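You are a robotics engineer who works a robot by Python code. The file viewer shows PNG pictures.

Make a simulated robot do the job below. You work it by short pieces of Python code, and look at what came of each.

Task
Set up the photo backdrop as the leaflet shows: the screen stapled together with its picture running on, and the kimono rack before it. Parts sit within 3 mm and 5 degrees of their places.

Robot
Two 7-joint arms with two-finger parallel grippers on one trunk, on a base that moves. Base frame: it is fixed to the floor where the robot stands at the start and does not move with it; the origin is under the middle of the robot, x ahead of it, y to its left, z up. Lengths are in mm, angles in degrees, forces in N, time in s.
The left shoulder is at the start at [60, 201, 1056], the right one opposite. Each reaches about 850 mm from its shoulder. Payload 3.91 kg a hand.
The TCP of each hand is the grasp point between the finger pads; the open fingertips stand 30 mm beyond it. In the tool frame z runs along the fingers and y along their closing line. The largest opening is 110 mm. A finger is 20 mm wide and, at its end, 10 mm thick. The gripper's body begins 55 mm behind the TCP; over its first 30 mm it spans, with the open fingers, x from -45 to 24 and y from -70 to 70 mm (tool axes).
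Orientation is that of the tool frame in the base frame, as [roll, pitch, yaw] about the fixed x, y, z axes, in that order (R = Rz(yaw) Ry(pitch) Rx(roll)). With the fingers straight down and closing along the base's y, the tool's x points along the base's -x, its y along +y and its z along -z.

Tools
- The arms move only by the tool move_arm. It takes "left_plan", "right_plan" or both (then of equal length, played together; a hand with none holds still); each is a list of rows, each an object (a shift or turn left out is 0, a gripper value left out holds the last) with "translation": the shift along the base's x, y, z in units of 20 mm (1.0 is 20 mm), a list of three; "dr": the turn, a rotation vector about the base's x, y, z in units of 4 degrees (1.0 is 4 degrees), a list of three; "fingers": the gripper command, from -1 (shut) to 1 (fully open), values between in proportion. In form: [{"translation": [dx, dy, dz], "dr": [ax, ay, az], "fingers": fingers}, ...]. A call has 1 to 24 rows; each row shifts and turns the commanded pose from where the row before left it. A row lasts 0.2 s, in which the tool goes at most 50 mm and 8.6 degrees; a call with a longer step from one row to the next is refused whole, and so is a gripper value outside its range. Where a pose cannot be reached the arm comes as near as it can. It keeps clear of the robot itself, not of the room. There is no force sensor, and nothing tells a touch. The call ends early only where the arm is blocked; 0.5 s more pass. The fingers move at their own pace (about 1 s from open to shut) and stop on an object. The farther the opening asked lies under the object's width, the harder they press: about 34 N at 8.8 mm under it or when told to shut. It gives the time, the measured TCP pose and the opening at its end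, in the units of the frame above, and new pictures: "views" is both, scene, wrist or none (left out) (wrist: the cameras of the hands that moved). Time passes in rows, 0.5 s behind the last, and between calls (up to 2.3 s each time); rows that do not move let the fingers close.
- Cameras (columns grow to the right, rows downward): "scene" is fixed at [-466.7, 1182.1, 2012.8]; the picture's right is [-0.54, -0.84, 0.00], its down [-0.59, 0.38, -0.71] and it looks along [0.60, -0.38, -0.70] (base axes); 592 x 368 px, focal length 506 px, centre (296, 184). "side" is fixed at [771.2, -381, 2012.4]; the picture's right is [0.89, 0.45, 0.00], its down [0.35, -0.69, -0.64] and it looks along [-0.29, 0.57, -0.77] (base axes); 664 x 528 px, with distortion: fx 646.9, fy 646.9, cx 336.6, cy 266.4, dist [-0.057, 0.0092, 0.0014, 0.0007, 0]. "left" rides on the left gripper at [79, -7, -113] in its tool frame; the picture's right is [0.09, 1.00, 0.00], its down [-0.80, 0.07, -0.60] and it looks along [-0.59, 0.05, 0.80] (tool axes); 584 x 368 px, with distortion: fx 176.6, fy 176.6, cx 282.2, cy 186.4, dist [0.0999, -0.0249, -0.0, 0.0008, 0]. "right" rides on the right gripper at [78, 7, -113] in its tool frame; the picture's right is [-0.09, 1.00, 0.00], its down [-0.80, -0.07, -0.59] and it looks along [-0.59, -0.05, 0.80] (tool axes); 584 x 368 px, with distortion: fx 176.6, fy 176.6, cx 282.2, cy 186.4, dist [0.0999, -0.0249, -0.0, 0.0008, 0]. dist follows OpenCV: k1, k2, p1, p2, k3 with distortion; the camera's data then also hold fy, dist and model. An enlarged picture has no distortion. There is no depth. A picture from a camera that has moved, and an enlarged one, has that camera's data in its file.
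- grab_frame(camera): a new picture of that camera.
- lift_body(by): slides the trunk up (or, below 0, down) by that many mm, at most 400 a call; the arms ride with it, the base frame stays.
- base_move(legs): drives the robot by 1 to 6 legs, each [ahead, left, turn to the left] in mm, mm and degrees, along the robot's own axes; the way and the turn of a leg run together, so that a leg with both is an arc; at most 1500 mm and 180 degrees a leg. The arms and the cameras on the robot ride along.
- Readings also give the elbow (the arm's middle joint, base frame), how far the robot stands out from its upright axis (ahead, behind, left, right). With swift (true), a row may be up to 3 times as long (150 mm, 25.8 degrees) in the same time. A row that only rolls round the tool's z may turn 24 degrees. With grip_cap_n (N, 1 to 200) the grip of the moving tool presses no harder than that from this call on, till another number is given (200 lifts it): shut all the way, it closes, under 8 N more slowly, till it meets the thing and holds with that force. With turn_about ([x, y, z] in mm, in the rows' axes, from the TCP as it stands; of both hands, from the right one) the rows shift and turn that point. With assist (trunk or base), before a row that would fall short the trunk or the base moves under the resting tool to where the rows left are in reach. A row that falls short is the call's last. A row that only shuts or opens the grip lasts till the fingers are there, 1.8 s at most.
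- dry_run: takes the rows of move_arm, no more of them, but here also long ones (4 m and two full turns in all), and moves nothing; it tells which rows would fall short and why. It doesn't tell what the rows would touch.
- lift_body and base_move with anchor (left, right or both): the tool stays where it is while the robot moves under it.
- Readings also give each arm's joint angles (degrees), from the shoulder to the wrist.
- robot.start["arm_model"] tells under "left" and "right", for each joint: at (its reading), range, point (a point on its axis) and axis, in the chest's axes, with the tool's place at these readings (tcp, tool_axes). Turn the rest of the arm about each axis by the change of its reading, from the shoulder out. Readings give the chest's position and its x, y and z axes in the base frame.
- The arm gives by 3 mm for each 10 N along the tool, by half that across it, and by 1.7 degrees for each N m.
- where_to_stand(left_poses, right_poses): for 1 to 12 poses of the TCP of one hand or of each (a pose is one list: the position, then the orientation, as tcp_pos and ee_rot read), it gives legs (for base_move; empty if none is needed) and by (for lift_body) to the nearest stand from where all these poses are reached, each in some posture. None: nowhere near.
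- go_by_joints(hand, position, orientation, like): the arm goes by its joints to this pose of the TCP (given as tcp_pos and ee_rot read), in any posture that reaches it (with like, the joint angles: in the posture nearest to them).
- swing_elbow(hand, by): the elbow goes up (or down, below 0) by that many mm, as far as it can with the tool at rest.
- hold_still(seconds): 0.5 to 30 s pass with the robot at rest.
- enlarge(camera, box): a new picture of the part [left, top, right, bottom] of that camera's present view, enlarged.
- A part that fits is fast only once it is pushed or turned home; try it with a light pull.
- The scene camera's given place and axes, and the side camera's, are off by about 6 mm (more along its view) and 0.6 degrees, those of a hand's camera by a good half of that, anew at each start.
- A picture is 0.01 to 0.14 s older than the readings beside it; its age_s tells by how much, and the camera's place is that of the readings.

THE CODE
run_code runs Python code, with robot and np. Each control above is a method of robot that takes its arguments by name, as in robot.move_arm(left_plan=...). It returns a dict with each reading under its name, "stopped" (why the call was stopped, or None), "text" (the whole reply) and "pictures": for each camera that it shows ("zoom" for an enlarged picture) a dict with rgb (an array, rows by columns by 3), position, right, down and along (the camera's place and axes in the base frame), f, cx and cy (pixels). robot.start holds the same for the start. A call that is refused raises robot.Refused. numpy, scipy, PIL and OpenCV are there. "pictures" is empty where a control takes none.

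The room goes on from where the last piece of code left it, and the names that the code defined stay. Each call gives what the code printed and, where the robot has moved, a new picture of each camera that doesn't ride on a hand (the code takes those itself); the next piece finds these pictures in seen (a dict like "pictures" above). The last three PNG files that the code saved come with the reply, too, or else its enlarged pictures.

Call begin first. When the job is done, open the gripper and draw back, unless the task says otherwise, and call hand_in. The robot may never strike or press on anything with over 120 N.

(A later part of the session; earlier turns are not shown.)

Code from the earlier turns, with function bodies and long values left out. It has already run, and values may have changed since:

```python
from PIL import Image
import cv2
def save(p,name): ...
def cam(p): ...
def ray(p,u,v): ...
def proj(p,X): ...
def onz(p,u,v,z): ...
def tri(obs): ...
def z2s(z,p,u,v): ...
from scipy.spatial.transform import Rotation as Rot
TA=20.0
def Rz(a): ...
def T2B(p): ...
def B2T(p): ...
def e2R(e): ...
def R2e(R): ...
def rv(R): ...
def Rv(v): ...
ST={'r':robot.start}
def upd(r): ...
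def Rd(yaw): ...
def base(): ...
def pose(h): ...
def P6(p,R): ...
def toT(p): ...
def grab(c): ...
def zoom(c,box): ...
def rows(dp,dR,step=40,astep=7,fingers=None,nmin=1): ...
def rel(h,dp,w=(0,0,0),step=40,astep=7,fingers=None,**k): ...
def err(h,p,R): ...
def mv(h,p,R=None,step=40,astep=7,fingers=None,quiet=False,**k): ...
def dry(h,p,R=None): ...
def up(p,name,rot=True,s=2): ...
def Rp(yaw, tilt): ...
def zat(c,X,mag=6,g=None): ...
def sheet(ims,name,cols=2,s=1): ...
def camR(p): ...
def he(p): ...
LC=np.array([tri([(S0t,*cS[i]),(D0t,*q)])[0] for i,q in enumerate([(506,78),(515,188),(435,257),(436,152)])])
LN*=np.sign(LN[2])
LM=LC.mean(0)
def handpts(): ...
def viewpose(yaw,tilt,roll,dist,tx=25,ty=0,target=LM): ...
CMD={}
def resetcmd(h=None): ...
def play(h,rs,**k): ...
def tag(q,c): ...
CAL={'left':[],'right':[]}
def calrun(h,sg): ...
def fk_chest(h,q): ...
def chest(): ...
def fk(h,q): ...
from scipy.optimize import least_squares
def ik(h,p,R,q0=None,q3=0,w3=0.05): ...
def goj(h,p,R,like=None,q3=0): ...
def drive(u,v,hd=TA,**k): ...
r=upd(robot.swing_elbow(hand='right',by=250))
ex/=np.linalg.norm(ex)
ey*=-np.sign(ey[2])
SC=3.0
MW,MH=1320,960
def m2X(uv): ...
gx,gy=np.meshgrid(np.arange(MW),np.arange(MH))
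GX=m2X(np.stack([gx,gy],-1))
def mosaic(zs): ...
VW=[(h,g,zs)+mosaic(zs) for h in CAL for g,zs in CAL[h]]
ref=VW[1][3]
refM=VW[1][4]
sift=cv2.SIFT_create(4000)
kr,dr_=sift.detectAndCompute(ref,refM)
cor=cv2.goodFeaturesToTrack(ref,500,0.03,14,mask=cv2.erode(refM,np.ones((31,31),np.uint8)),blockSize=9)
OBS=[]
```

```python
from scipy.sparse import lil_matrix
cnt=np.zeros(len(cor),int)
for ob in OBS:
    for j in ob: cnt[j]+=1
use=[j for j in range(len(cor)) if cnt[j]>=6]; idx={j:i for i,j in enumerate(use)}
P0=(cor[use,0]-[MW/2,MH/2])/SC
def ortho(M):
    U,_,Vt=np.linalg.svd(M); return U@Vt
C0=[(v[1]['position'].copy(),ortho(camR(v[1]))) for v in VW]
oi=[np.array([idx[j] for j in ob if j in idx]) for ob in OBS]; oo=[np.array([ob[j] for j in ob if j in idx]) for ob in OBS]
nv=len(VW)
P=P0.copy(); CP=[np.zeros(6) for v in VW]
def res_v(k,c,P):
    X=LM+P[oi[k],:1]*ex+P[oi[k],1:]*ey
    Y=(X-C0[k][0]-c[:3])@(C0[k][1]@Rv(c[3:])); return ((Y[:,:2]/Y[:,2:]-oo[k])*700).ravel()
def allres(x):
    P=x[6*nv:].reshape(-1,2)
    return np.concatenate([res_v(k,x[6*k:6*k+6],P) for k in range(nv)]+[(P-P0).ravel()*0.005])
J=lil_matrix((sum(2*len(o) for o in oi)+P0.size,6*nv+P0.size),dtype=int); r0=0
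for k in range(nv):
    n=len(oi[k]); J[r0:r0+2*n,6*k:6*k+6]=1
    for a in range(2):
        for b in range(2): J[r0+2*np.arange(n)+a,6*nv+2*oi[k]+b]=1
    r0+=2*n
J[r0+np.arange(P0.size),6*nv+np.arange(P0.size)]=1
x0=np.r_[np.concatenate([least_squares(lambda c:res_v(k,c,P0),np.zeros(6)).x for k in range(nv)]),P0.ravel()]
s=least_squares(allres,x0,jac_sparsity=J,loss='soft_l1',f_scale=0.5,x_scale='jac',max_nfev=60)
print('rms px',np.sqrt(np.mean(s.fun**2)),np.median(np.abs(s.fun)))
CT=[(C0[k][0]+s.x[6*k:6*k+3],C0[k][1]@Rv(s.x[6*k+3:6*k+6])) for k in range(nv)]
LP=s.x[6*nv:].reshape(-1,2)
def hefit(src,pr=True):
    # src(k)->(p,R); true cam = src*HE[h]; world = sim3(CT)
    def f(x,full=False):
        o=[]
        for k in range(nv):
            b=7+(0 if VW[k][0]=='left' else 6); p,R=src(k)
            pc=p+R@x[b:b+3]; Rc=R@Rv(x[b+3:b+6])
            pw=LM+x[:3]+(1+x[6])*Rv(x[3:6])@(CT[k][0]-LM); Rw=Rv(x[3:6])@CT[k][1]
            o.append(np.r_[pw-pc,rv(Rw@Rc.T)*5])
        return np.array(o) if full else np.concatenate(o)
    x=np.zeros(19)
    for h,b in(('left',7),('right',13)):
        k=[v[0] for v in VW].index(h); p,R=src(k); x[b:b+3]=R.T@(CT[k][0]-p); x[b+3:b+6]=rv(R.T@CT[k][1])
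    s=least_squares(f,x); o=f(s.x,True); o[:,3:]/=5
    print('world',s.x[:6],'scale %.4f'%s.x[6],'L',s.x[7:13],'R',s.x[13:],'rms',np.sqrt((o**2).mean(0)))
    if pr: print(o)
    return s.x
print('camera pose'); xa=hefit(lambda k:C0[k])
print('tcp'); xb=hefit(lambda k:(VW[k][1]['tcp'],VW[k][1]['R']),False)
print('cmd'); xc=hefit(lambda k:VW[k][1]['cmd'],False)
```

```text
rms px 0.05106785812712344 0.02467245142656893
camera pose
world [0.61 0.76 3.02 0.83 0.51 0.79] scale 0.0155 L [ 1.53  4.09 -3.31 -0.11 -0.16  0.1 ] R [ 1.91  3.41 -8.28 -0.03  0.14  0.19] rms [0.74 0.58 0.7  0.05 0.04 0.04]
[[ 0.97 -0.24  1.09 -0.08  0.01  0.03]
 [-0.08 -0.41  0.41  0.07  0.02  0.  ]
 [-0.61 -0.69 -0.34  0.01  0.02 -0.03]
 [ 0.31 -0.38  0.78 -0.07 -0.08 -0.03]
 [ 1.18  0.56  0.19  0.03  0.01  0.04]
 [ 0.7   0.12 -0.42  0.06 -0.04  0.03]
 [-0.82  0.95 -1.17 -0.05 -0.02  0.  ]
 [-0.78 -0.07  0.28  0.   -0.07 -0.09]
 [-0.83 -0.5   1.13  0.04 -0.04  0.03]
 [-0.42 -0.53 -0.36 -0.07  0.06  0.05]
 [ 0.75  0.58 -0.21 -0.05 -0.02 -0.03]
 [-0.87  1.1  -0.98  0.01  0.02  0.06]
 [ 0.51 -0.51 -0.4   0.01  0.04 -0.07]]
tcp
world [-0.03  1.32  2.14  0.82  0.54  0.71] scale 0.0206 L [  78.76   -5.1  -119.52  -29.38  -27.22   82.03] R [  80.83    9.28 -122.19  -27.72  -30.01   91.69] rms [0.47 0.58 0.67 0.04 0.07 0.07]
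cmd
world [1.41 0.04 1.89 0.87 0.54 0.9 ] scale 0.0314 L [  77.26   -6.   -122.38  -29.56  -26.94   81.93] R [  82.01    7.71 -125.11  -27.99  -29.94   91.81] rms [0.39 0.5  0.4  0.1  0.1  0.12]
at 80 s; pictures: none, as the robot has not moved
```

```python
HE={}
for h,b in(('left',7),('right',13)):
    ks=[k for k in range(nv) if VW[k][0]==h]
    Rn=Rot.from_matrix([VW[k][1]['R'].T@C0[k][1] for k in ks]).mean().as_matrix()
    pn=np.mean([VW[k][1]['R'].T@(C0[k][0]-VW[k][1]['tcp']) for k in ks],0)
    HE[h]={'pn':pn,'Rn':Rn,'R':Rv(xb[b+3:b+6]),'p':xb[b:b+3].copy()}
    print(h,pn,rv(Rn),rv(Rn.T@HE[h]['R']),HE[h]['p']-pn)
def grip(h,gap,**k):
    f=-1.0 if gap<=0 else min(1.0,gap/55.-1)
    r=upd(robot.move_arm(**{h+'_plan':[{'fingers':f}]},**k)); return r[h+'_finger_gap']
def toolcam(z,h=None):
    h=h or z['cam']; q=dict(z); q['position']=HE[h]['p']; q['right'],q['down'],q['along']=HE[h]['R'].T; return q
FG={'left':[],'right':[]}
for h in FG:
    for gap in (110,70,30,0):
        gp=grip(h,gap); upd(robot.hold_still(seconds=0.6)); gp=ST['r'][h+'_finger_gap']
        g=grab(h); t=toolcam(g)
        zz=[zat(h,[0,sg*(gp/2+3),10],5.5,t) for sg in(-1,1)]
        FG[h].append((gp,zz)); print(h,gp)
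    grip(h,110)
sheet([z for gp,zz in FG['left'] for z in zz],'a.png'); sheet([z for gp,zz in FG['right'] for z in zz],'b.png')
```

```text
left [  78.63   -7.12 -113.  ] [-29.45 -26.98  81.88] [-0.09 -0.24  0.09] [ 0.13  2.02 -6.52]
right [  78.02    6.06 -112.17] [-27.62 -30.11  91.53] [0.01 0.07 0.19] [  2.8    3.22 -10.02]
left 109.9
left 70.2
left 30.2
left 0.0
right 109.9
right 69.9
right 29.7
right 0.0
at 95 s; pictures: scene, side, a.png, b.png
```

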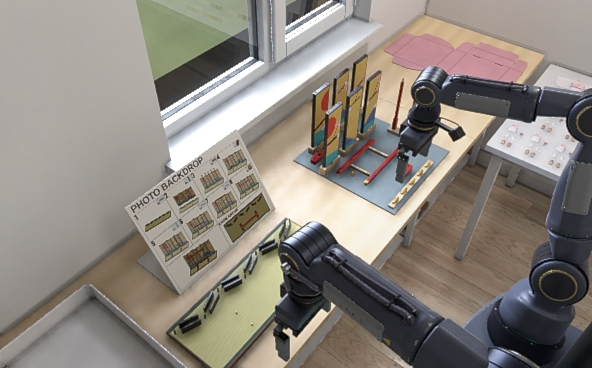

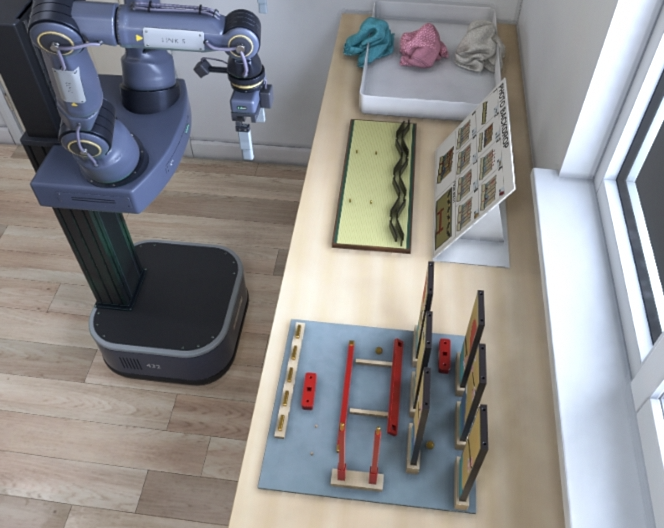

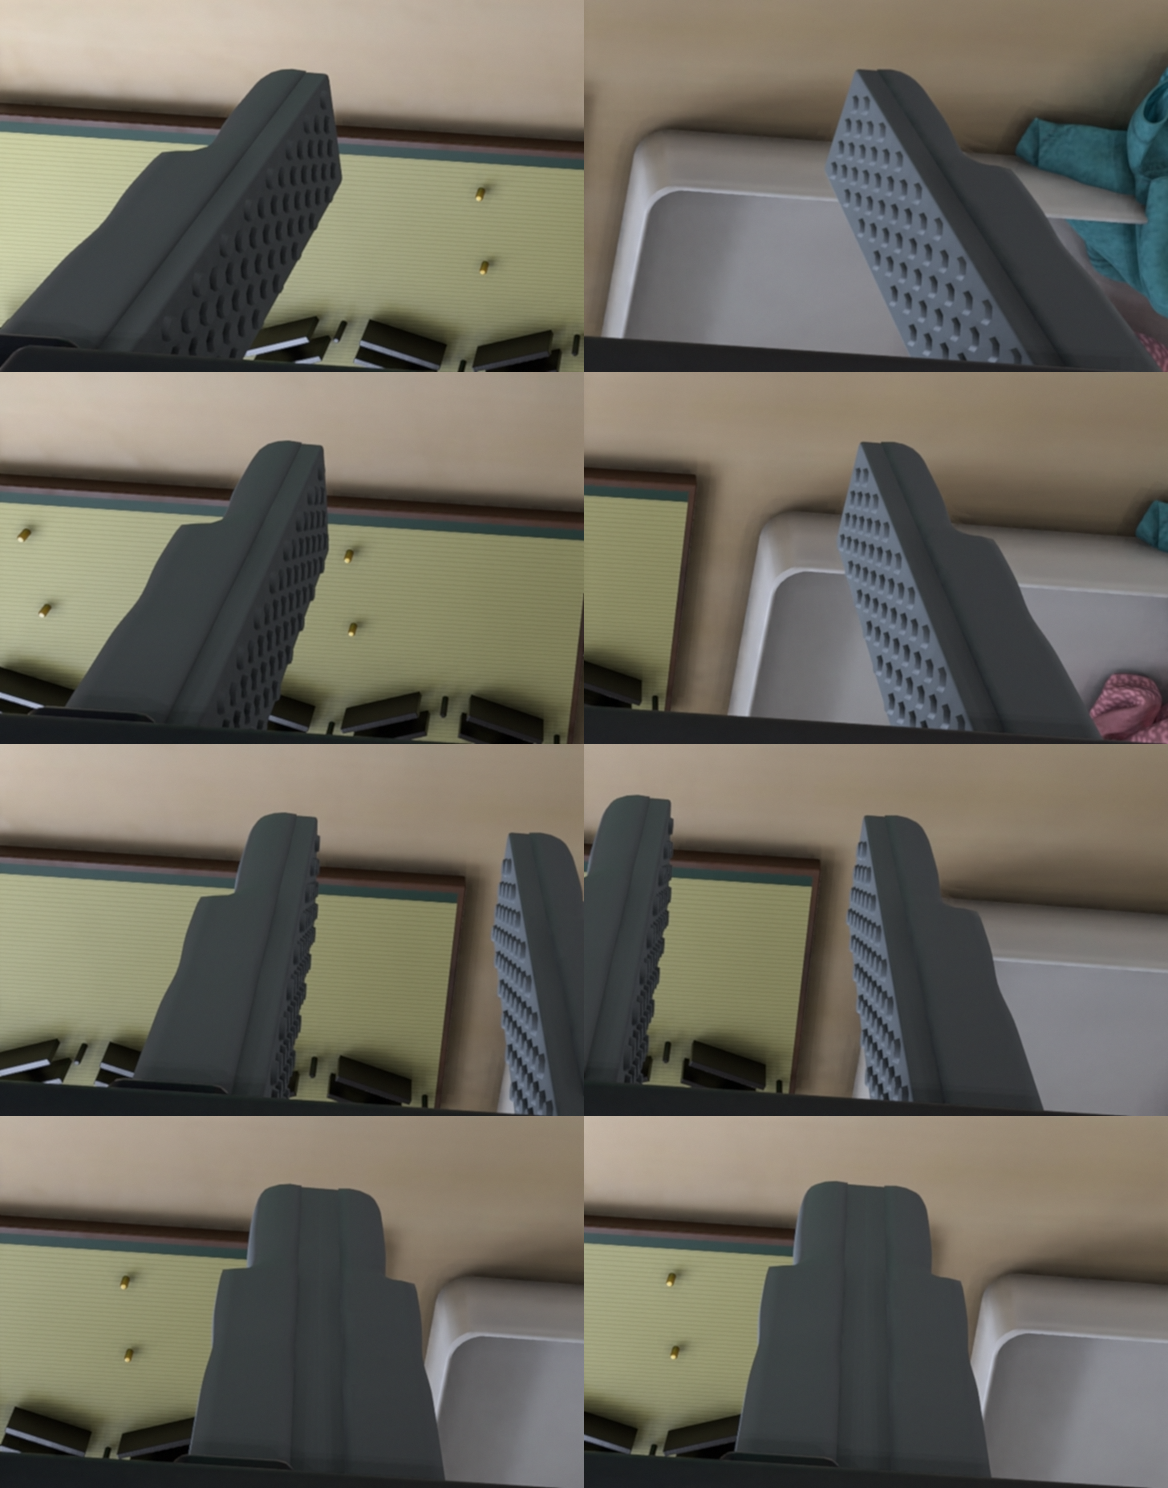

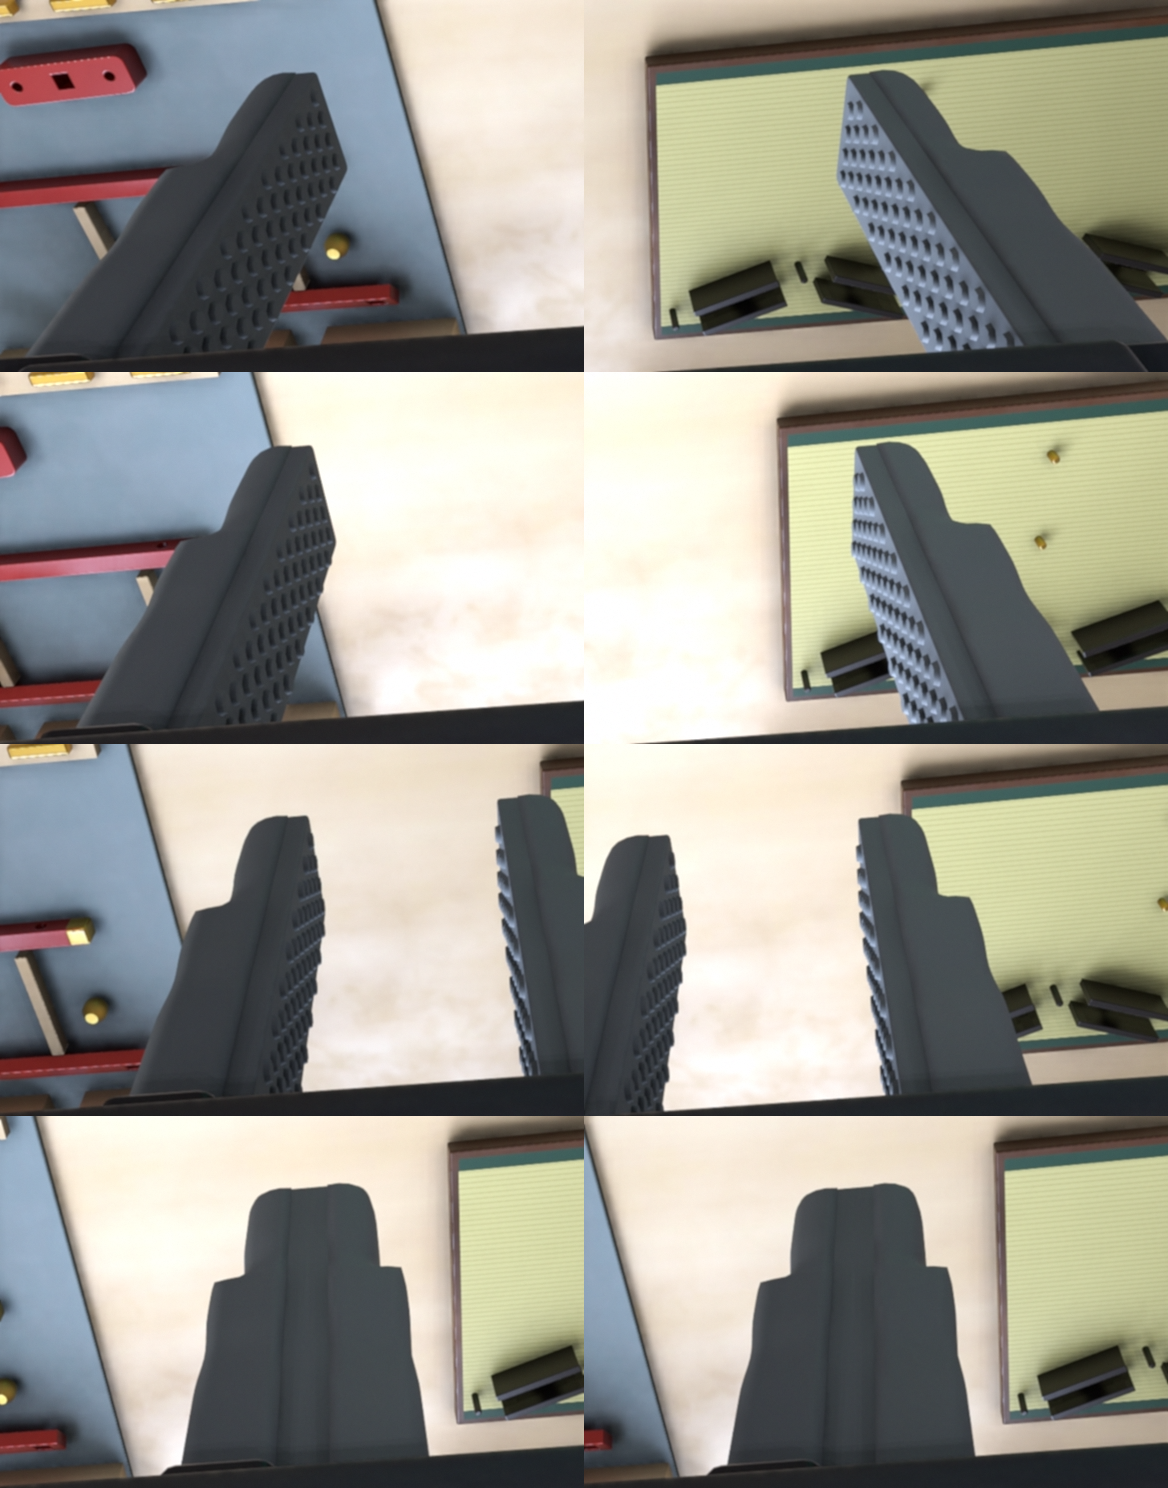

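```python
FO={'left':[(0,0,1,328,75),(0,0,-1,342,180),(0,1,1,273,69),(0,1,-1,243,163),(1,0,1,323,74),(1,0,-1,328,176),(1,1,1,278,70),(1,1,-1,255,168),(2,0,1,317,73),(2,1,1,281,72)],
'right':[(0,0,1,316,73),(0,0,-1,347,168),(0,1,1,264,75),(0,1,-1,253,177),(1,0,1,311,74),(1,0,-1,335,170),(1,1,1,272,75),(1,1,-1,269,178),(2,0,1,307,72),(2,1,1,275,75)]}
for h in FO:
    def f(x):
        o=[]
        for i,k,sx,u,v in FO[h]:
            gp,zz=FG[h][i]; t=toolcam(zz[k]); t['position']=x[:3]
            o.append(proj(t,[sx*x[3],(2*k-1)*(gp/2+x[4]),30])-[u,v])
        return np.concatenate(o)
    s=least_squares(f,np.r_[HE[h]['pn'],10,0]); print(h,s.x,s.fun,HE[h]['pn'])
    HE[h]['pf']=s.x[:3]
# leaflet size in the BA frame
k=2; v=VW[k]
Image.fromarray(v[3]).save('a.png')
```

```text
left [  77.89   -5.36 -118.39    9.33    0.76] [ 0.22 -0.34  0.02 -2.4   0.2   0.28 -0.51  3.74 -0.38 -0.02  0.12 -0.46 -0.14 -0.13  0.01 -0.9   0.2   0.76  0.24 -0.47] [  78.63   -7.12 -113.  ]
right [  80.64    8.6  -122.13    9.61    1.19] [-0.45 -0.53 -0.03 -0.11  0.07  0.76 -0.34  1.3   0.06 -0.39  0.27  0.21  0.29  0.22 -0.04 -1.51  0.08  0.    0.06  0.01] [  78.02    6.06 -112.17]
at 95 s; pictures: a.png
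```

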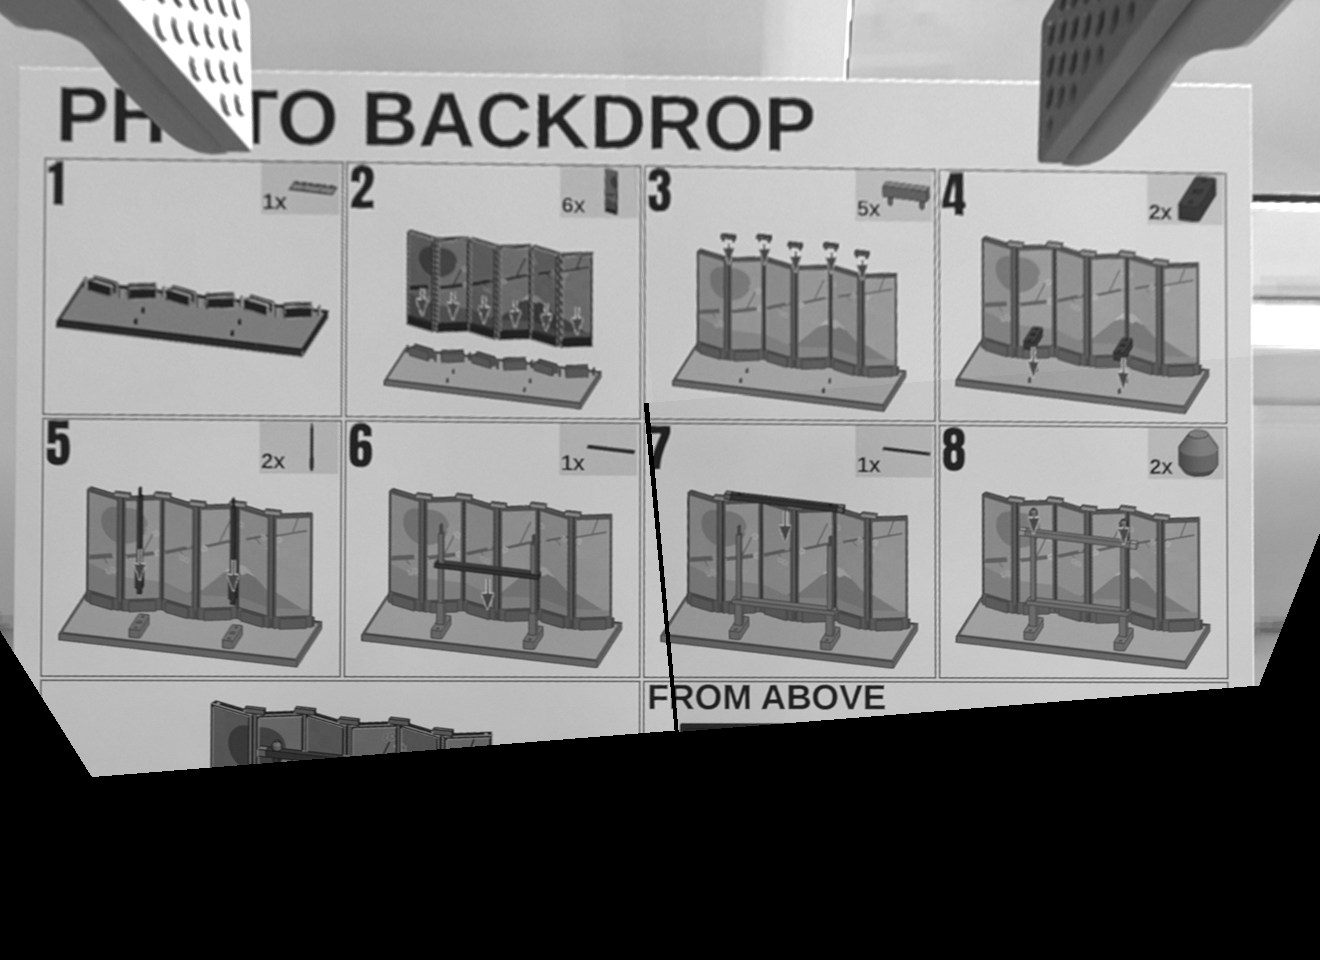

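```python
HE['left']['p']=np.array([78.2,-5.3,-118.9]); HE['right']['p']=np.array([80.7,8.7,-122.1])
HE['left']['pn']=np.array([78.8,-7.1,-113.0]); HE['right']['pn']=np.array([78.0,6.5,-112.6])
HELOG={'left':[],'right':[]}
def setpose(q,p,R):
    h=q['cam']; q['tp']=p; q['tR']=R
    q['position']=p+R@HE[h]['p']; q['right'],q['down'],q['along']=(R@HE[h]['R']).T; return q
def tag(q,c):
    q['cam']=c; q['base']=np.array(ST['r']['robot x, y, heading'])
    if c in('left','right'):
        q['tcp'],q['R']=pose(c); q['joints']=np.array(ST['r'][c+'_joint angles']); q['cmd']=[x.copy() for x in CMD[c]]
        q['raw']=(q['position'].copy(),ortho(camR(q))); q['gap']=ST['r'][c+'_finger_gap']
        R2=q['raw'][1]@HE[c]['Rn'].T; p2=q['raw'][0]-R2@HE[c]['pn']
        R=Rv(0.55*rv(R2@q['R'].T))@q['R']; setpose(q,0.5*(p2+q['tcp']),R)
        e=(q['R'].T@(q['raw'][0]-q['tcp']),rv(q['R'].T@q['raw'][1]))
        if not HELOG[c] or np.abs(HELOG[c][-1][0]-e[0]).max()>1e-6: HELOG[c].append(e)
    return q
def mv(h,p,R=None,step=40,astep=7,fingers=None,quiet=False,**k):
    p0,R0=CMD[h]
    if R is None: R=R0
    r=play(h,rows(np.asarray(p,float)-p0,R@R0.T,step,astep,fingers),**k)
    e=err(h,p,R)
    if not quiet or np.linalg.norm(e[0])>4: print(h,'at',pose(h)[0],'err',*e,'q',np.round(ST['r'][h+'_joint angles']))
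    if ST['r'].get('stopped') or 'out of reach' in ST['r']['text']: raise RuntimeError('move fell short: '+ST['r']['text'][-900:])
    return r
def play(h,rs,**k):
    for i in range(0,len(rs),24):
        r=upd(robot.move_arm(**{h+'_plan':rs[i:i+24]},**k))
        for row in rs[i:i+24]:
            CMD[h][0]=CMD[h][0]+B2T(np.array(row.get('translation',[0,0,0]))*20)
            CMD[h][1]=Rv(B2T(np.array(row.get('dr',[0,0,0]))*4))@CMD[h][1]
        if r.get('stopped') or 'out of reach' in r['text']:
            print('!!',[l for l in r['text'].split('\n') if 'reach' in l or 'block' in l]); resetcmd(h); break
    return r
def settle(t=0.5): upd(robot.hold_still(seconds=t))
def sync(h):
    g=grab(h); CMD[h]=[g['tp'].copy(),g['tR'].copy()]
drive(90,800)
mv('left',[420,1050,1220],Rp(0,0))
sync('right')
mv('right',[520,560,1100],Rp(0,0))
mv('right',[640,520,930],Rp(0,0)); settle()
g=grab('right'); up(g,'a.png')
zs=[zat('right',X,6,g) for X in ([615,480,825],[615,560,825],[540,595,812],[615,640,825])]
sheet(zs,'b.png',2,1.3)
```

```text
base (array([ 87.76, 798.12]), 20.4)
left at [ 418.86 1049.64 1219.3 ] err [-1.14 -0.36 -0.7 ] [0.1 0.  0.1] q [-21.  -5.  -8. 104. -20.  86.  15.]
right at [ 520.82  559.94 1101.5 ] err [ 0.82 -0.06  1.5 ] [-0.1  0.1  0.1] q [ -5.  17.  -2. 102. -22.  65.  13.]
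right at [639.11 520.93 928.  ] err [-0.89  0.93 -2.  ] [-0.1  0.3  0.1] q [  6.  48.  -5.  81. -22.  50.   5.]
at 102 s; pictures: scene, side, a.png, b.png
```

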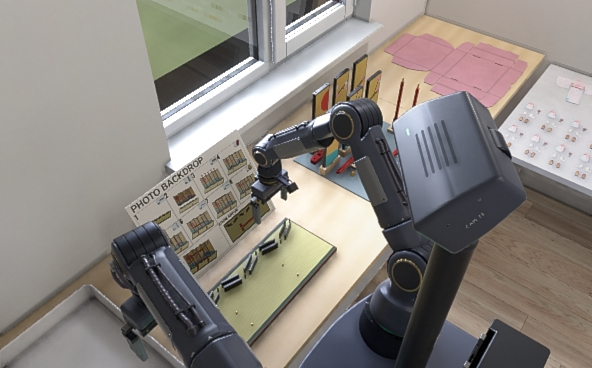

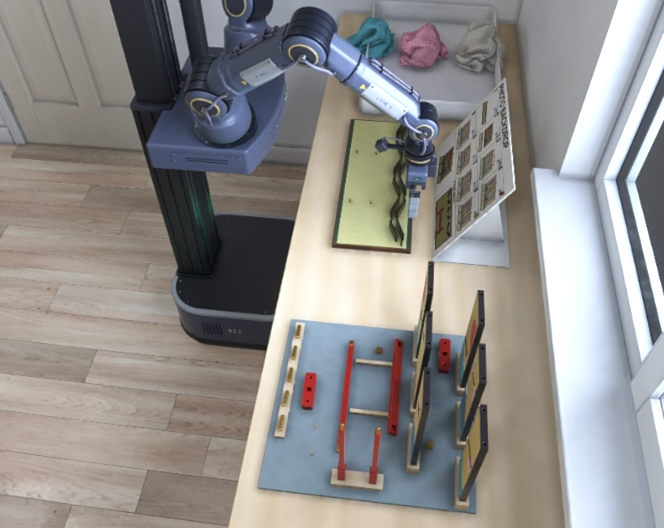

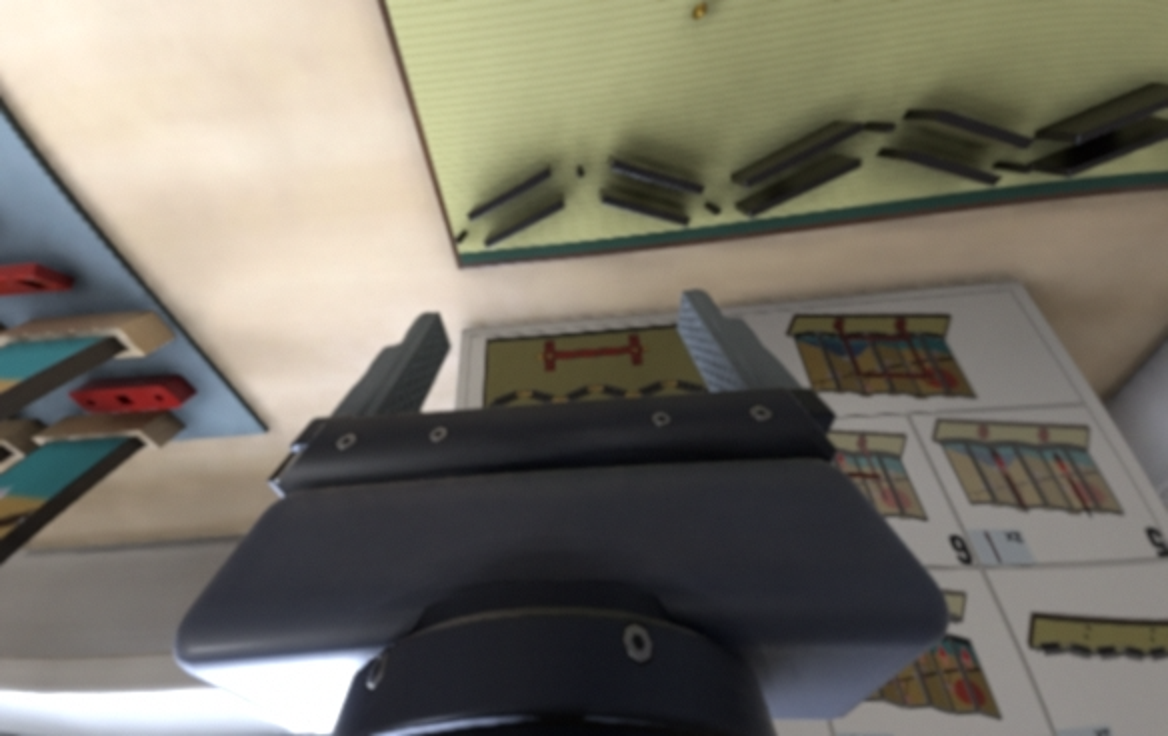

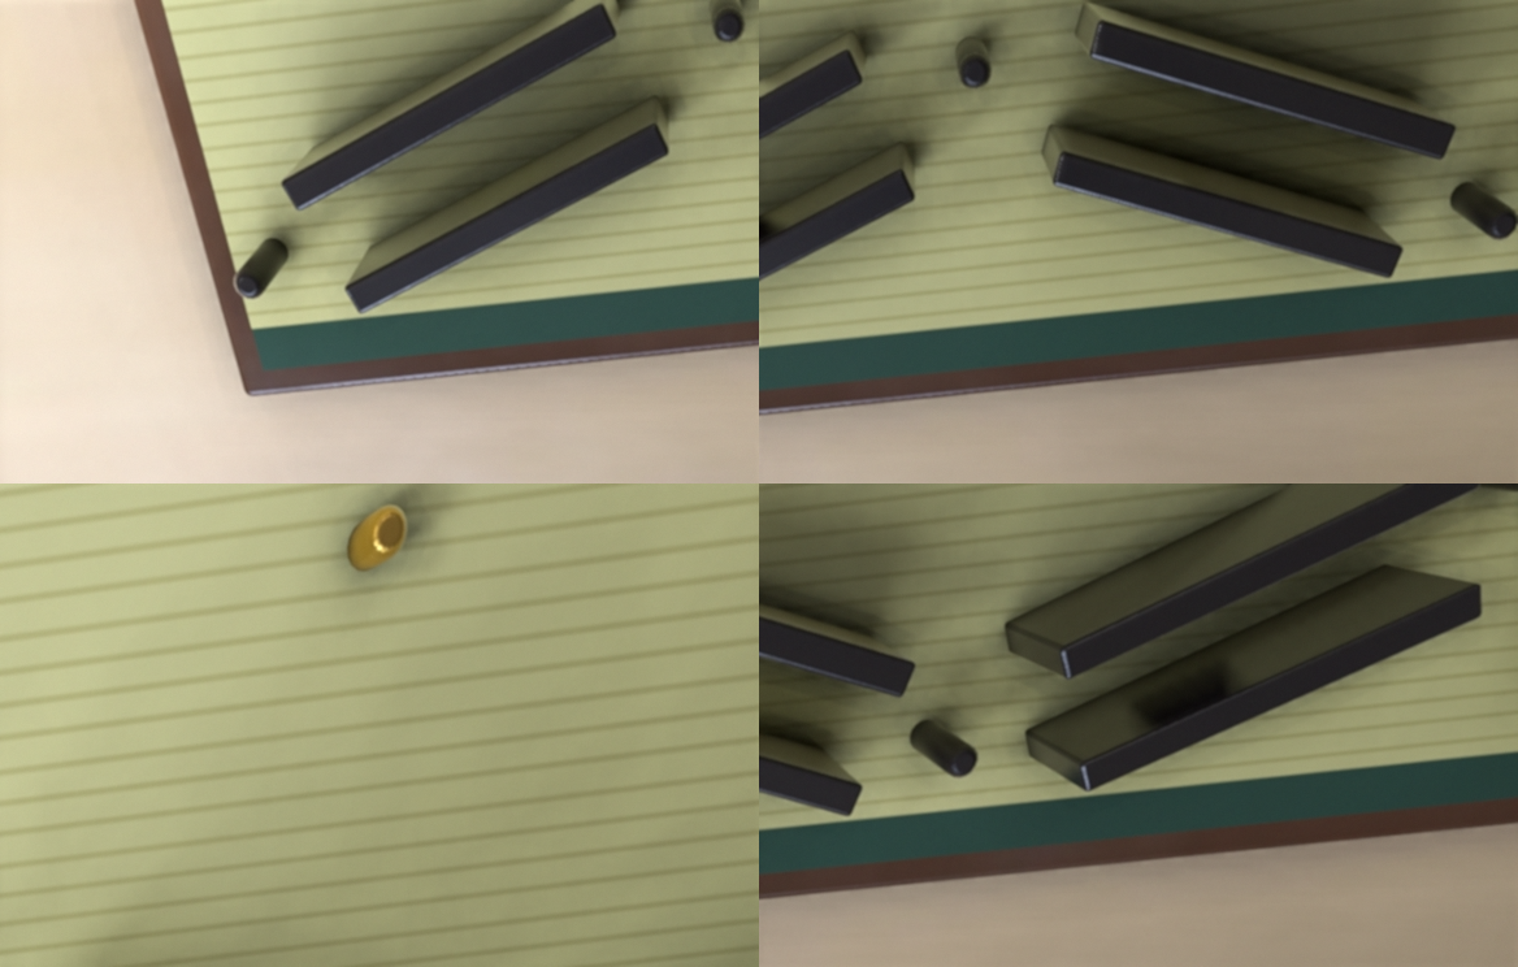

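```python
SV=[]
def survey(h,tiles):
    settle(); g=grab(h); return g,[zoom(h,b) for b in tiles]
TL=[[x0,y0,x0+110,y0+69] for y0 in (0,64) for x0 in (130,235,340)]
for p in ([640,520,930],[640,620,930],[640,720,930],[640,820,930],[630,880,930],[560,820,930],[560,700,930],[560,580,930]):
    mv('right',p,Rp(0,0),quiet=True); SV.append(survey('right',TL)); g=SV[-1][0]; print(p,g['tp']-CMD['right'][0],rv(g['tR']@CMD['right'][1].T))
def orth(zs,c,size,z,s=8,grid=10,axes=None):
    # top view: picture up = +u, picture left = +v
    if isinstance(zs,dict): zs=[zs]
    Wd,Hd=int(size[1]*s),int(size[0]*s)
    gx,gy=np.meshgrid(np.arange(Wd),np.arange(Hd))
    X=np.stack([c[0]-(gy-Hd/2)/s,c[1]-(gx-Wd/2)/s,np.full(gx.shape,float(z))],-1)
    o=np.zeros((Hd,Wd,3),np.uint8)
    for q in zs:
        uv=proj(q,X).astype(np.float32); h,w=q['rgb'].shape[:2]
        m=(uv[...,0]>0)&(uv[...,0]<w-1)&(uv[...,1]>0)&(uv[...,1]<h-1)&(((X-q['position'])@q['along'])>0)
        o[m]=cv2.remap(q['rgb'],uv[...,0],uv[...,1],cv2.INTER_CUBIC)[m]
    if grid:
        for u in np.arange(np.ceil((c[0]-size[0]/2)/grid)*grid,c[0]+size[0]/2,grid):
            y=int(round(Hd/2-(u-c[0])*s)); cv2.putText(o,'%d'%u,(0,y-2),0,0.38,(255,0,255),1)
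            for v in np.arange(np.ceil((c[1]-size[1]/2)/grid)*grid,c[1]+size[1]/2,grid):
                x=int(round(Wd/2-(v-c[1])*s)); cv2.drawMarker(o,(x,y),(255,0,255),cv2.MARKER_CROSS,5,1)
        for v in np.arange(np.ceil((c[1]-size[1]/2)/grid)*grid,c[1]+size[1]/2,grid):
            cv2.putText(o,'%d'%v,(int(Wd/2-(v-c[1])*s)-10,10),0,0.38,(255,0,255),1)
    return o
sheet([orth(SV[i][1],[560,690],[200,530],832,2.8,20) for i in (1,3,6)],'a.png',1)
```

```text
[640, 520, 930] [ 0.35  0.74 -0.42] [-0.08  0.11  0.21]
[640, 620, 930] [0.18 1.18 0.25] [-0.17  0.1   0.19]
[640, 720, 930] [0.46 1.15 0.43] [-0.12  0.07  0.19]
[640, 820, 930] [-1.2   0.61  1.4 ] [-0.22  0.1   0.2 ]
[630, 880, 930] [-1.12  2.74  0.66] [-0.21  0.09  0.17]
[560, 820, 930] [0.01 2.04 0.25] [-0.2   0.05  0.17]
[560, 700, 930] [ 0.45  0.87 -0.19] [-0.18  0.09  0.18]
[560, 580, 930] [-0.06  0.77  0.96] [-0.12  0.13  0.18]
at 115 s; pictures: scene, side, a.png
```

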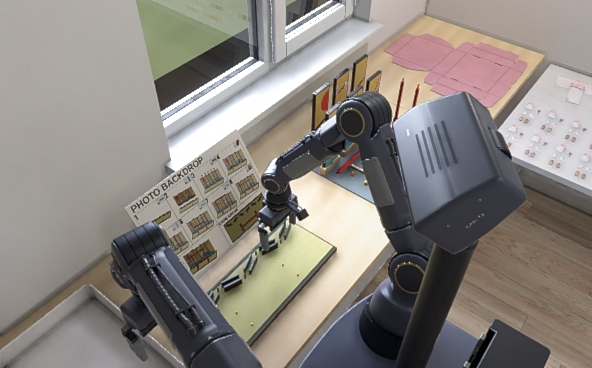

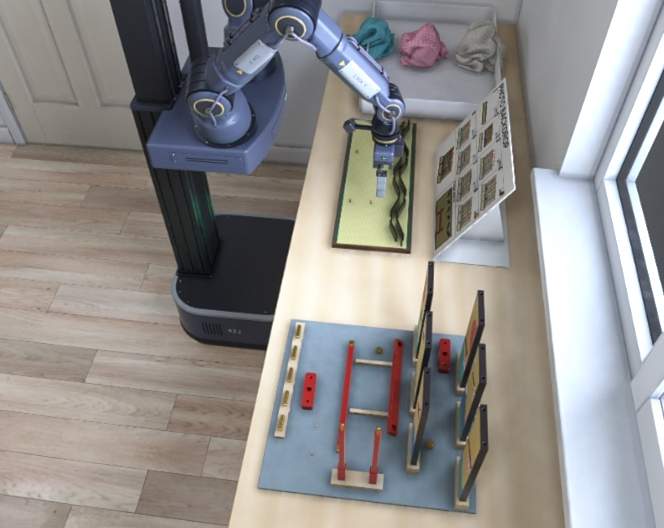

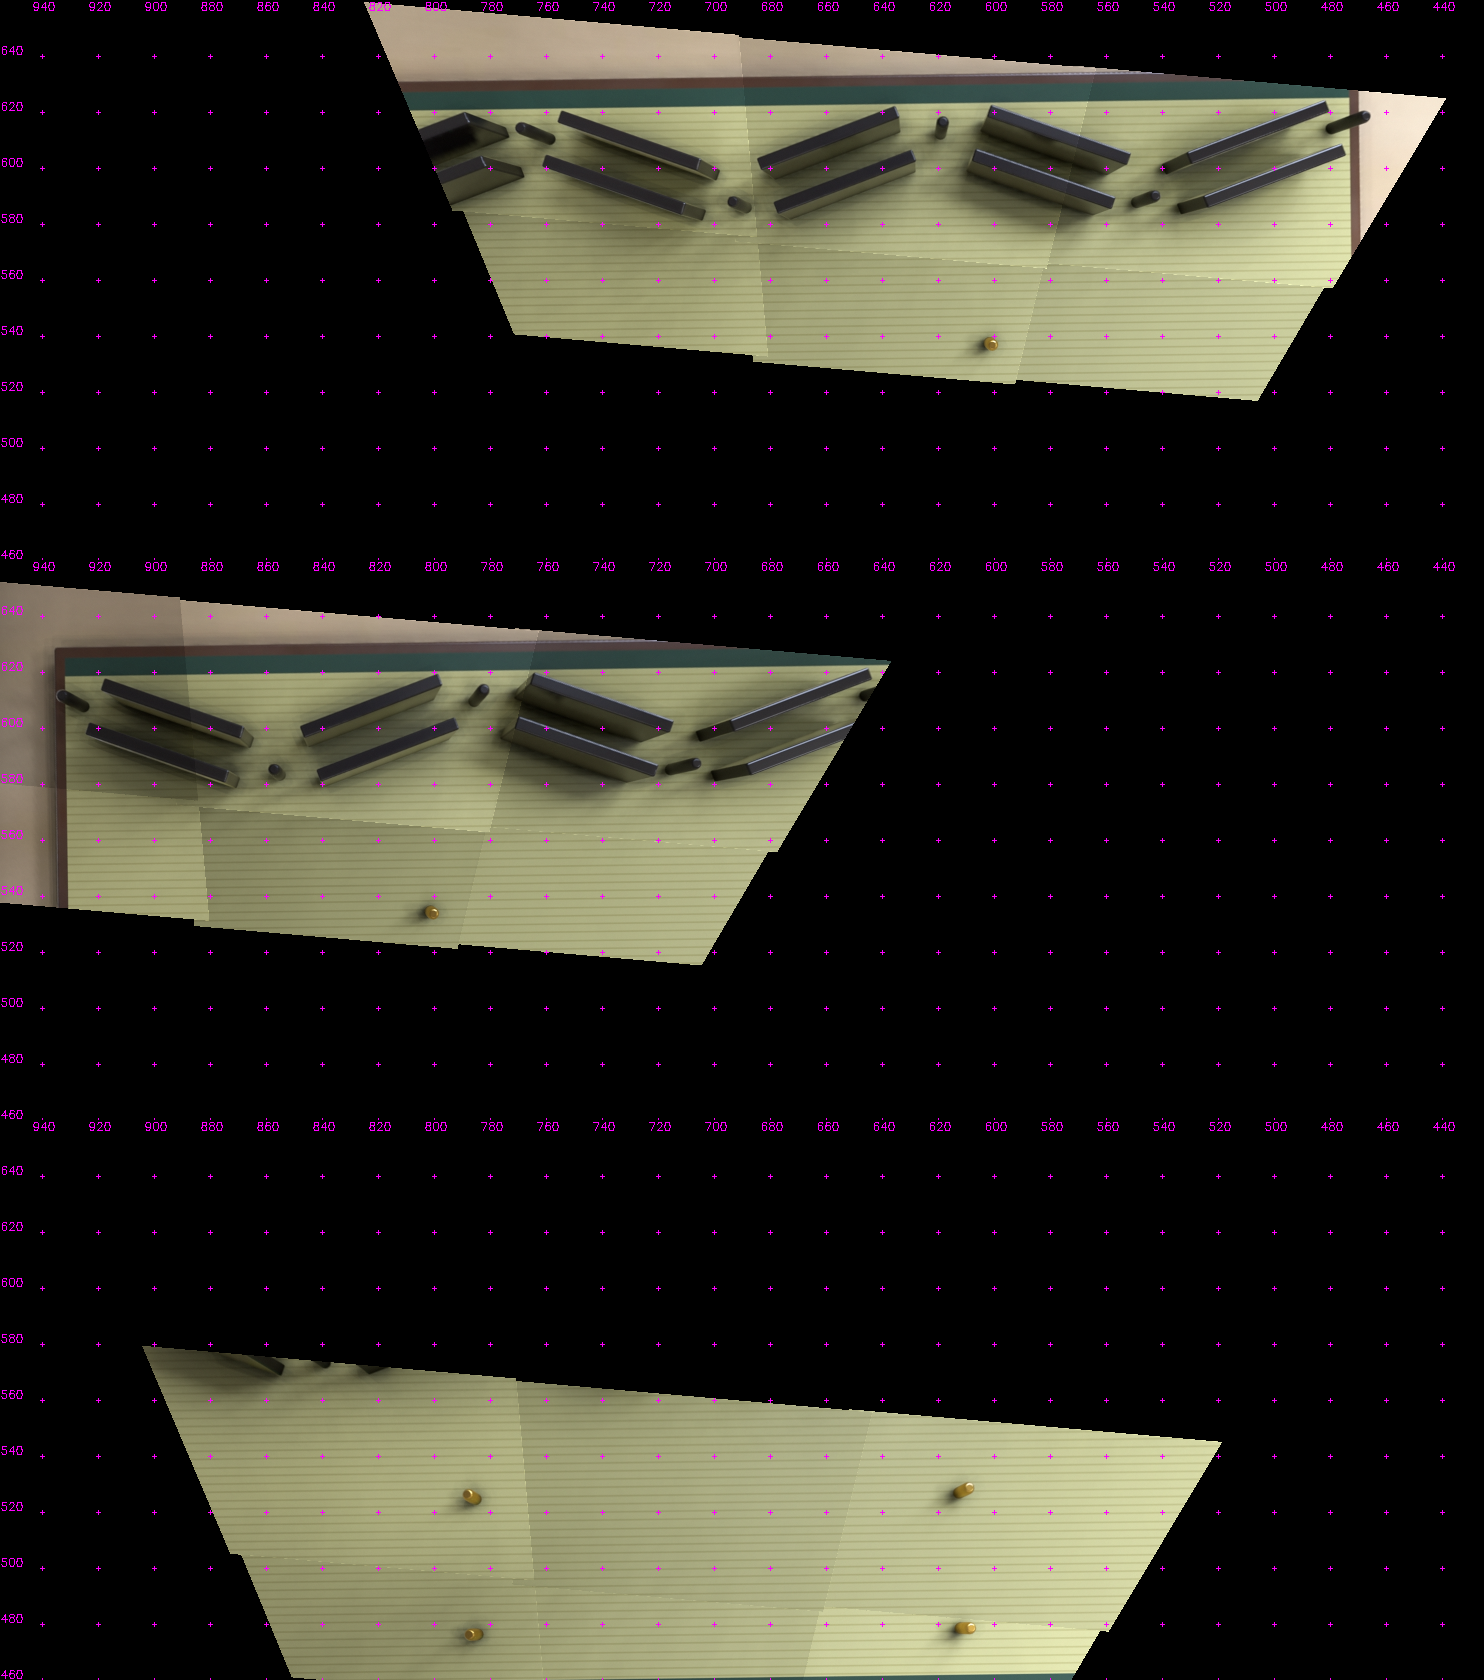

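```python
from scipy.ndimage import map_coordinates, gaussian_filter
EDG=[]
for ax in range(3):
    a,b=[i for i in range(3) if i!=ax]
    for sa in(-1,1):
        for sb in(-1,1): EDG.append((ax,a,b,sa,sb))
def box(c,R,size,kind='b'): return (np.asarray(c,float),np.asarray(R,float),np.asarray(size,float)/2,kind)
def cyl(c,R,d,L,kind='c'): return box(c,R,[d,d,L],kind)
def occl(o,X,bx):
    c,R,hs,kind=bx; hs=hs*([0.8,0.8,1] if kind[0] in'ch' else 1)-0.15
    oo=(o-c)@R; d=(X-o)@R; d=np.where(np.abs(d)<1e-9,1e-9,d)
    t1=(-hs-oo)/d; t2=(hs-oo)/d; tn=np.minimum(t1,t2).max(1); tf=np.maximum(t1,t2).min(1)
    return (tn<tf)&(tn<1)&(tf>0)
def samples(o,bx,sp=2.0,crease=False,marg=1.2):
    # returns local coords (in half sizes) and local tangents
    c,R,hs,kind=bx; oo=(o-c)@R; L=[];Tn=[]
    if kind[0]=='o': return np.zeros((0,3)),np.zeros((0,3))
    if kind[0]=='b':
        for ax,a,b,sa,sb in EDG:
            fa=sa*oo[a]>hs[a]; fb=sb*oo[b]>hs[b]
            if not(fa or fb) or (fa and fb and not crease and 'c' not in kind[1:]): continue
            if 't' in kind[1:] and not((a==2 and sa==1) or (b==2 and sb==1)): continue
            if hs[ax]<=marg: continue
            n=max(1,min(40,int(2*(hs[ax]-marg)/sp)+1)); t=(np.linspace(-1,1,n) if n>1 else np.zeros(1))*(1-marg/hs[ax])
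            l=np.zeros((n,3)); l[:,ax]=t; l[:,a]=sa; l[:,b]=sb; L.append(l); tt=np.zeros((n,3)); tt[:,ax]=1; Tn.append(tt)
    elif kind[0]=='h': # ring only (hole mouth)
        th=np.linspace(0,2*np.pi,20,endpoint=False); L.append(np.c_[np.cos(th),np.sin(th),0*th]); Tn.append(np.c_[-np.sin(th),np.cos(th),0*th])
    elif kind[0]=='r': # rectangle only (square hole mouth)
        t=np.linspace(-.7,.7,5)
        for s in(-1,1):
            L.append(np.c_[t,0*t+s,0*t]);Tn.append(np.tile([1.,0,0],(5,1)));L.append(np.c_[0*t+s,t,0*t]);Tn.append(np.tile([0,1.,0],(5,1)))
    else:
        rho=np.hypot(*oo[:2]); ph=np.arctan2(oo[1],oo[0]); da=np.arccos(min(1,hs[0]/max(rho,1e-6)))
        n=max(2,min(20,int(2*hs[2]/sp))); t=np.linspace(-1,1,n)*(1-min(0.5,marg/hs[2]))
        if rho>hs[0]*3:
            for s in(-1,1):
                L.append(np.c_[np.full(n,np.cos(ph+s*da)),np.full(n,np.sin(ph+s*da)),t]); Tn.append(np.tile([0,0,1.],(n,1)))
        th=np.linspace(-1,1,7)*1.1
        for s in(-1,1):
            a=ph+th+(np.pi if s*oo[2]>hs[2] else 0)
            L.append(np.c_[np.cos(a),np.sin(a),0*a+s]); Tn.append(np.c_[-np.sin(a),np.cos(a),0*a])
    if not L: return np.zeros((0,3)),np.zeros((0,3))
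    return np.concatenate(L),np.concatenate(Tn)
def handboxes(z):
    if z['cam'] not in('left','right'): return []
    p,R,gp=z['tp'],z['tR'],z['gap']
    return [box(p+R@[0,s*(gp/2+5.5),0],R,[21.5,11.5,62],'o') for s in(-1,1)]+[box(p+R@[0,s*(gp/2+8),-25],R,[21.5,16,68],'o') for s in(-1,1)]+[box(p+R@[-10,0,-95],R,[72,200,84],'o')]
def shifted(z,d):
    q=dict(z); q['position']=z['position']+d[:3]; R=Rv(d[3:6])
    for k in('right','down','along'): q[k]=R@z[k]
    return q
def vis(z,bs,sp=2.0,crease=False,extra=()):
    o=z['position']; out=[]; oc=[b for b in list(bs)+handboxes(z)+list(extra) if b[3][0] not in'hr']
    h,w=z['rgb'].shape[:2]
    for i,bx in enumerate(bs):
        l,t=samples(o,bx,sp,crease)
        if not len(l): continue
        X=bx[0]+(l*bx[2])@bx[1].T; uv=proj(z,X)
        m=(uv[:,0]>3)&(uv[:,0]<w-4)&(uv[:,1]>3)&(uv[:,1]<h-4)&((X-o)@z['along']>10)
        if not m.any(): continue
        for b2 in oc:
            if b2 is not bx: m&=~occl(o,X,b2)
        if m.any(): out.append((i,l[m],t[m]))
    return out
def bpts(bs,V): return np.concatenate([bs[i][0]+(l*bs[i][2])@bs[i][1].T for i,l,t in V])
def search(z,bs,V,rng,thr):
    X=bpts(bs,V); T=np.concatenate([t@bs[i][1].T for i,l,t in V])
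    uv=proj(z,X); tv=proj(z,X+0.1*T)-uv; tv/=np.linalg.norm(tv,axis=1,keepdims=True)+1e-12; nv_=tv[:,::-1]*[1,-1]
    if 'sq' not in z: z['sq']=gaussian_filter(np.sqrt(z['rgb'].astype(np.float32)+4)*16,(0.7,0.7,0))
    s=np.arange(-rng-1.5,rng+1.51,0.5)
    Pp=uv[:,None,None,:]+s[None,:,None,None]*nv_[:,None,None,:]+np.array([-1.5,0,1.5])[None,None,:,None]*tv[:,None,None,:]
    pr=np.stack([map_coordinates(z['sq'][...,c],[Pp[...,1],Pp[...,0]],order=1,mode='nearest') for c in range(3)],-1).mean(2)
    gm=np.linalg.norm(pr[:,2:]-pr[:,:-2],axis=-1); s=s[1:-1]
    pk=(gm[:,1:-1]>=gm[:,2:])&(gm[:,1:-1]>gm[:,:-2])
    sc=gm[:,1:-1]*pk*np.exp(-0.5*(s[1:-1]/(rng*0.8))**2); k=sc.argmax(1)+1; r=np.arange(len(k))
    a,b,c=gm[r,k-1],gm[r,k],gm[r,k+1]; off=s[k]+0.25*(a-c)/np.minimum(a-2*b+c,-1e-6)
    ok=(sc.max(1)>0)&(b>thr)
    return uv+np.clip(off,-rng-1,rng+1)[:,None]*nv_,nv_,ok
def fit(model,x0,sig,views,rngs=(10,6,3,3),vs=(0.45,0.04),thr=5,sp=2.0,crease=False,verbose=True,extra=()):
    x0=np.array(x0,float); sig=np.array(sig,float); fr=np.where(sig>0)[0]; n=len(fr)
    views=[[v] if isinstance(v,dict) else v for v in views]; m=len(views) if vs else 0
    y=np.r_[x0[fr],np.zeros(6*m)]; pri=np.r_[sig[fr],np.tile([vs[0]]*3+[vs[1]]*3,m) if vs else []]; y0=y.copy()
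    def un(y):
        x=x0.copy(); x[fr]=y[:n]; return x,(y[n:].reshape(-1,6) if vs else np.zeros((len(views),6)))
    for rng in rngs:
        x,d=un(y); bs=model(x); D=[]
        for k,v in enumerate(views):
            for z in v:
                q=shifted(z,d[k]); V=vis(q,bs,sp,crease,extra)
                if V:
                    t,nn,ok=search(q,bs,V,rng,thr); z['sq']=q['sq']; D.append((k,z,V,t,nn,ok))
        def f(y):
            x,d=un(y); bs=model(x)
            return np.concatenate([(((proj(shifted(z,d[k]),bpts(bs,V))-t)*nn).sum(1))[ok] for k,z,V,t,nn,ok in D])
        for it in range(4):
            r=f(y); 
            if it%2==0: Jm=np.stack([(f(y+np.eye(len(y))[i]*1e-3)-r)/1e-3 for i in range(len(y))],1)
            c=max(0.7,rng/3); w=1/(1+(r/c)**2)/4.0
            A=Jm.T@(Jm*w[:,None])+np.diag(1/pri**2); y=y-np.linalg.solve(A,Jm.T@(w*r)+(y-y0)/pri**2)
    r=f(y); x,d=un(y); sd=np.zeros(len(x0)); sd[fr]=np.sqrt(np.diag(np.linalg.inv(A)))[:n]
    if verbose: print('fit',x,'\n sd',sd,'n',len(r),'med %.2f'%np.median(np.abs(r)),'inl %.2f'%np.mean(np.abs(r)<1.2))
    return x,d,sd
def draw(z,bs,s=1,col=(0,255,255),crease=False,d=None,sp=1.0,img=None):
    if d is not None: z=shifted(z,d)
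    o=cv2.resize(z['rgb'],None,fx=s,fy=s,interpolation=cv2.INTER_CUBIC) if img is None else img
    V=vis(z,bs,sp,crease)
    if V:
        for u,v in (proj(z,bpts(bs,V))+0.5)*s-0.5: cv2.circle(o,(int(round(u)),int(round(v))),1 if s>1.4 else 0,col,-1)
    return o
def slotpose(x,i): # i=0..5 from the left
    R=Rz(x[2]); return np.r_[x[:2],0]+R@[0,(2.5-i)*x[4],0], x[2]+(-1 if i%2==0 else 1)*x[5]
def stage(x):
    # u,v,yaw,ztop,pitch,ang,len,th,gap,zfloor, pegdu,pegz,pegd, pinu,pinv,pinsu,pinsv,pind,pinz
    bs=[]; R=Rz(x[2]); c0=np.r_[x[:2],0]
    for i in range(6):
        c,a=slotpose(x,i)
        for s in(-1,1): bs.append(box(c+Rz(a)@[s*(x[8]+x[7])/2,0,(x[3]+x[9])/2],Rz(a),[x[7],x[6],x[3]-x[9]],'bt'))
    for i in range(7): bs.append(cyl(c0+R@[(1 if i%2==0 else -1)*x[10],(3-i)*x[4],(x[11]+x[9])/2],R,x[12],x[11]-x[9]))
    for a in(-1,1):
        for b in(-1,1): bs.append(cyl(c0+R@[x[13]+a*x[15]/2,x[14]+b*x[16]/2,(x[18]+x[9])/2],R,x[17],x[18]-x[9]))
    return bs
xs0=[603.5,697,0.8,822,81,20,56,4,13.5,802,14.7,822,4,-98,0,55,196,5,810]
sheet([orth(SV[i][1],[590,690],[110,530],822,2.8,20) for i in (0,1,2,3,4)],'a.png',1)
```

```text
at 115 s; pictures: a.png
```

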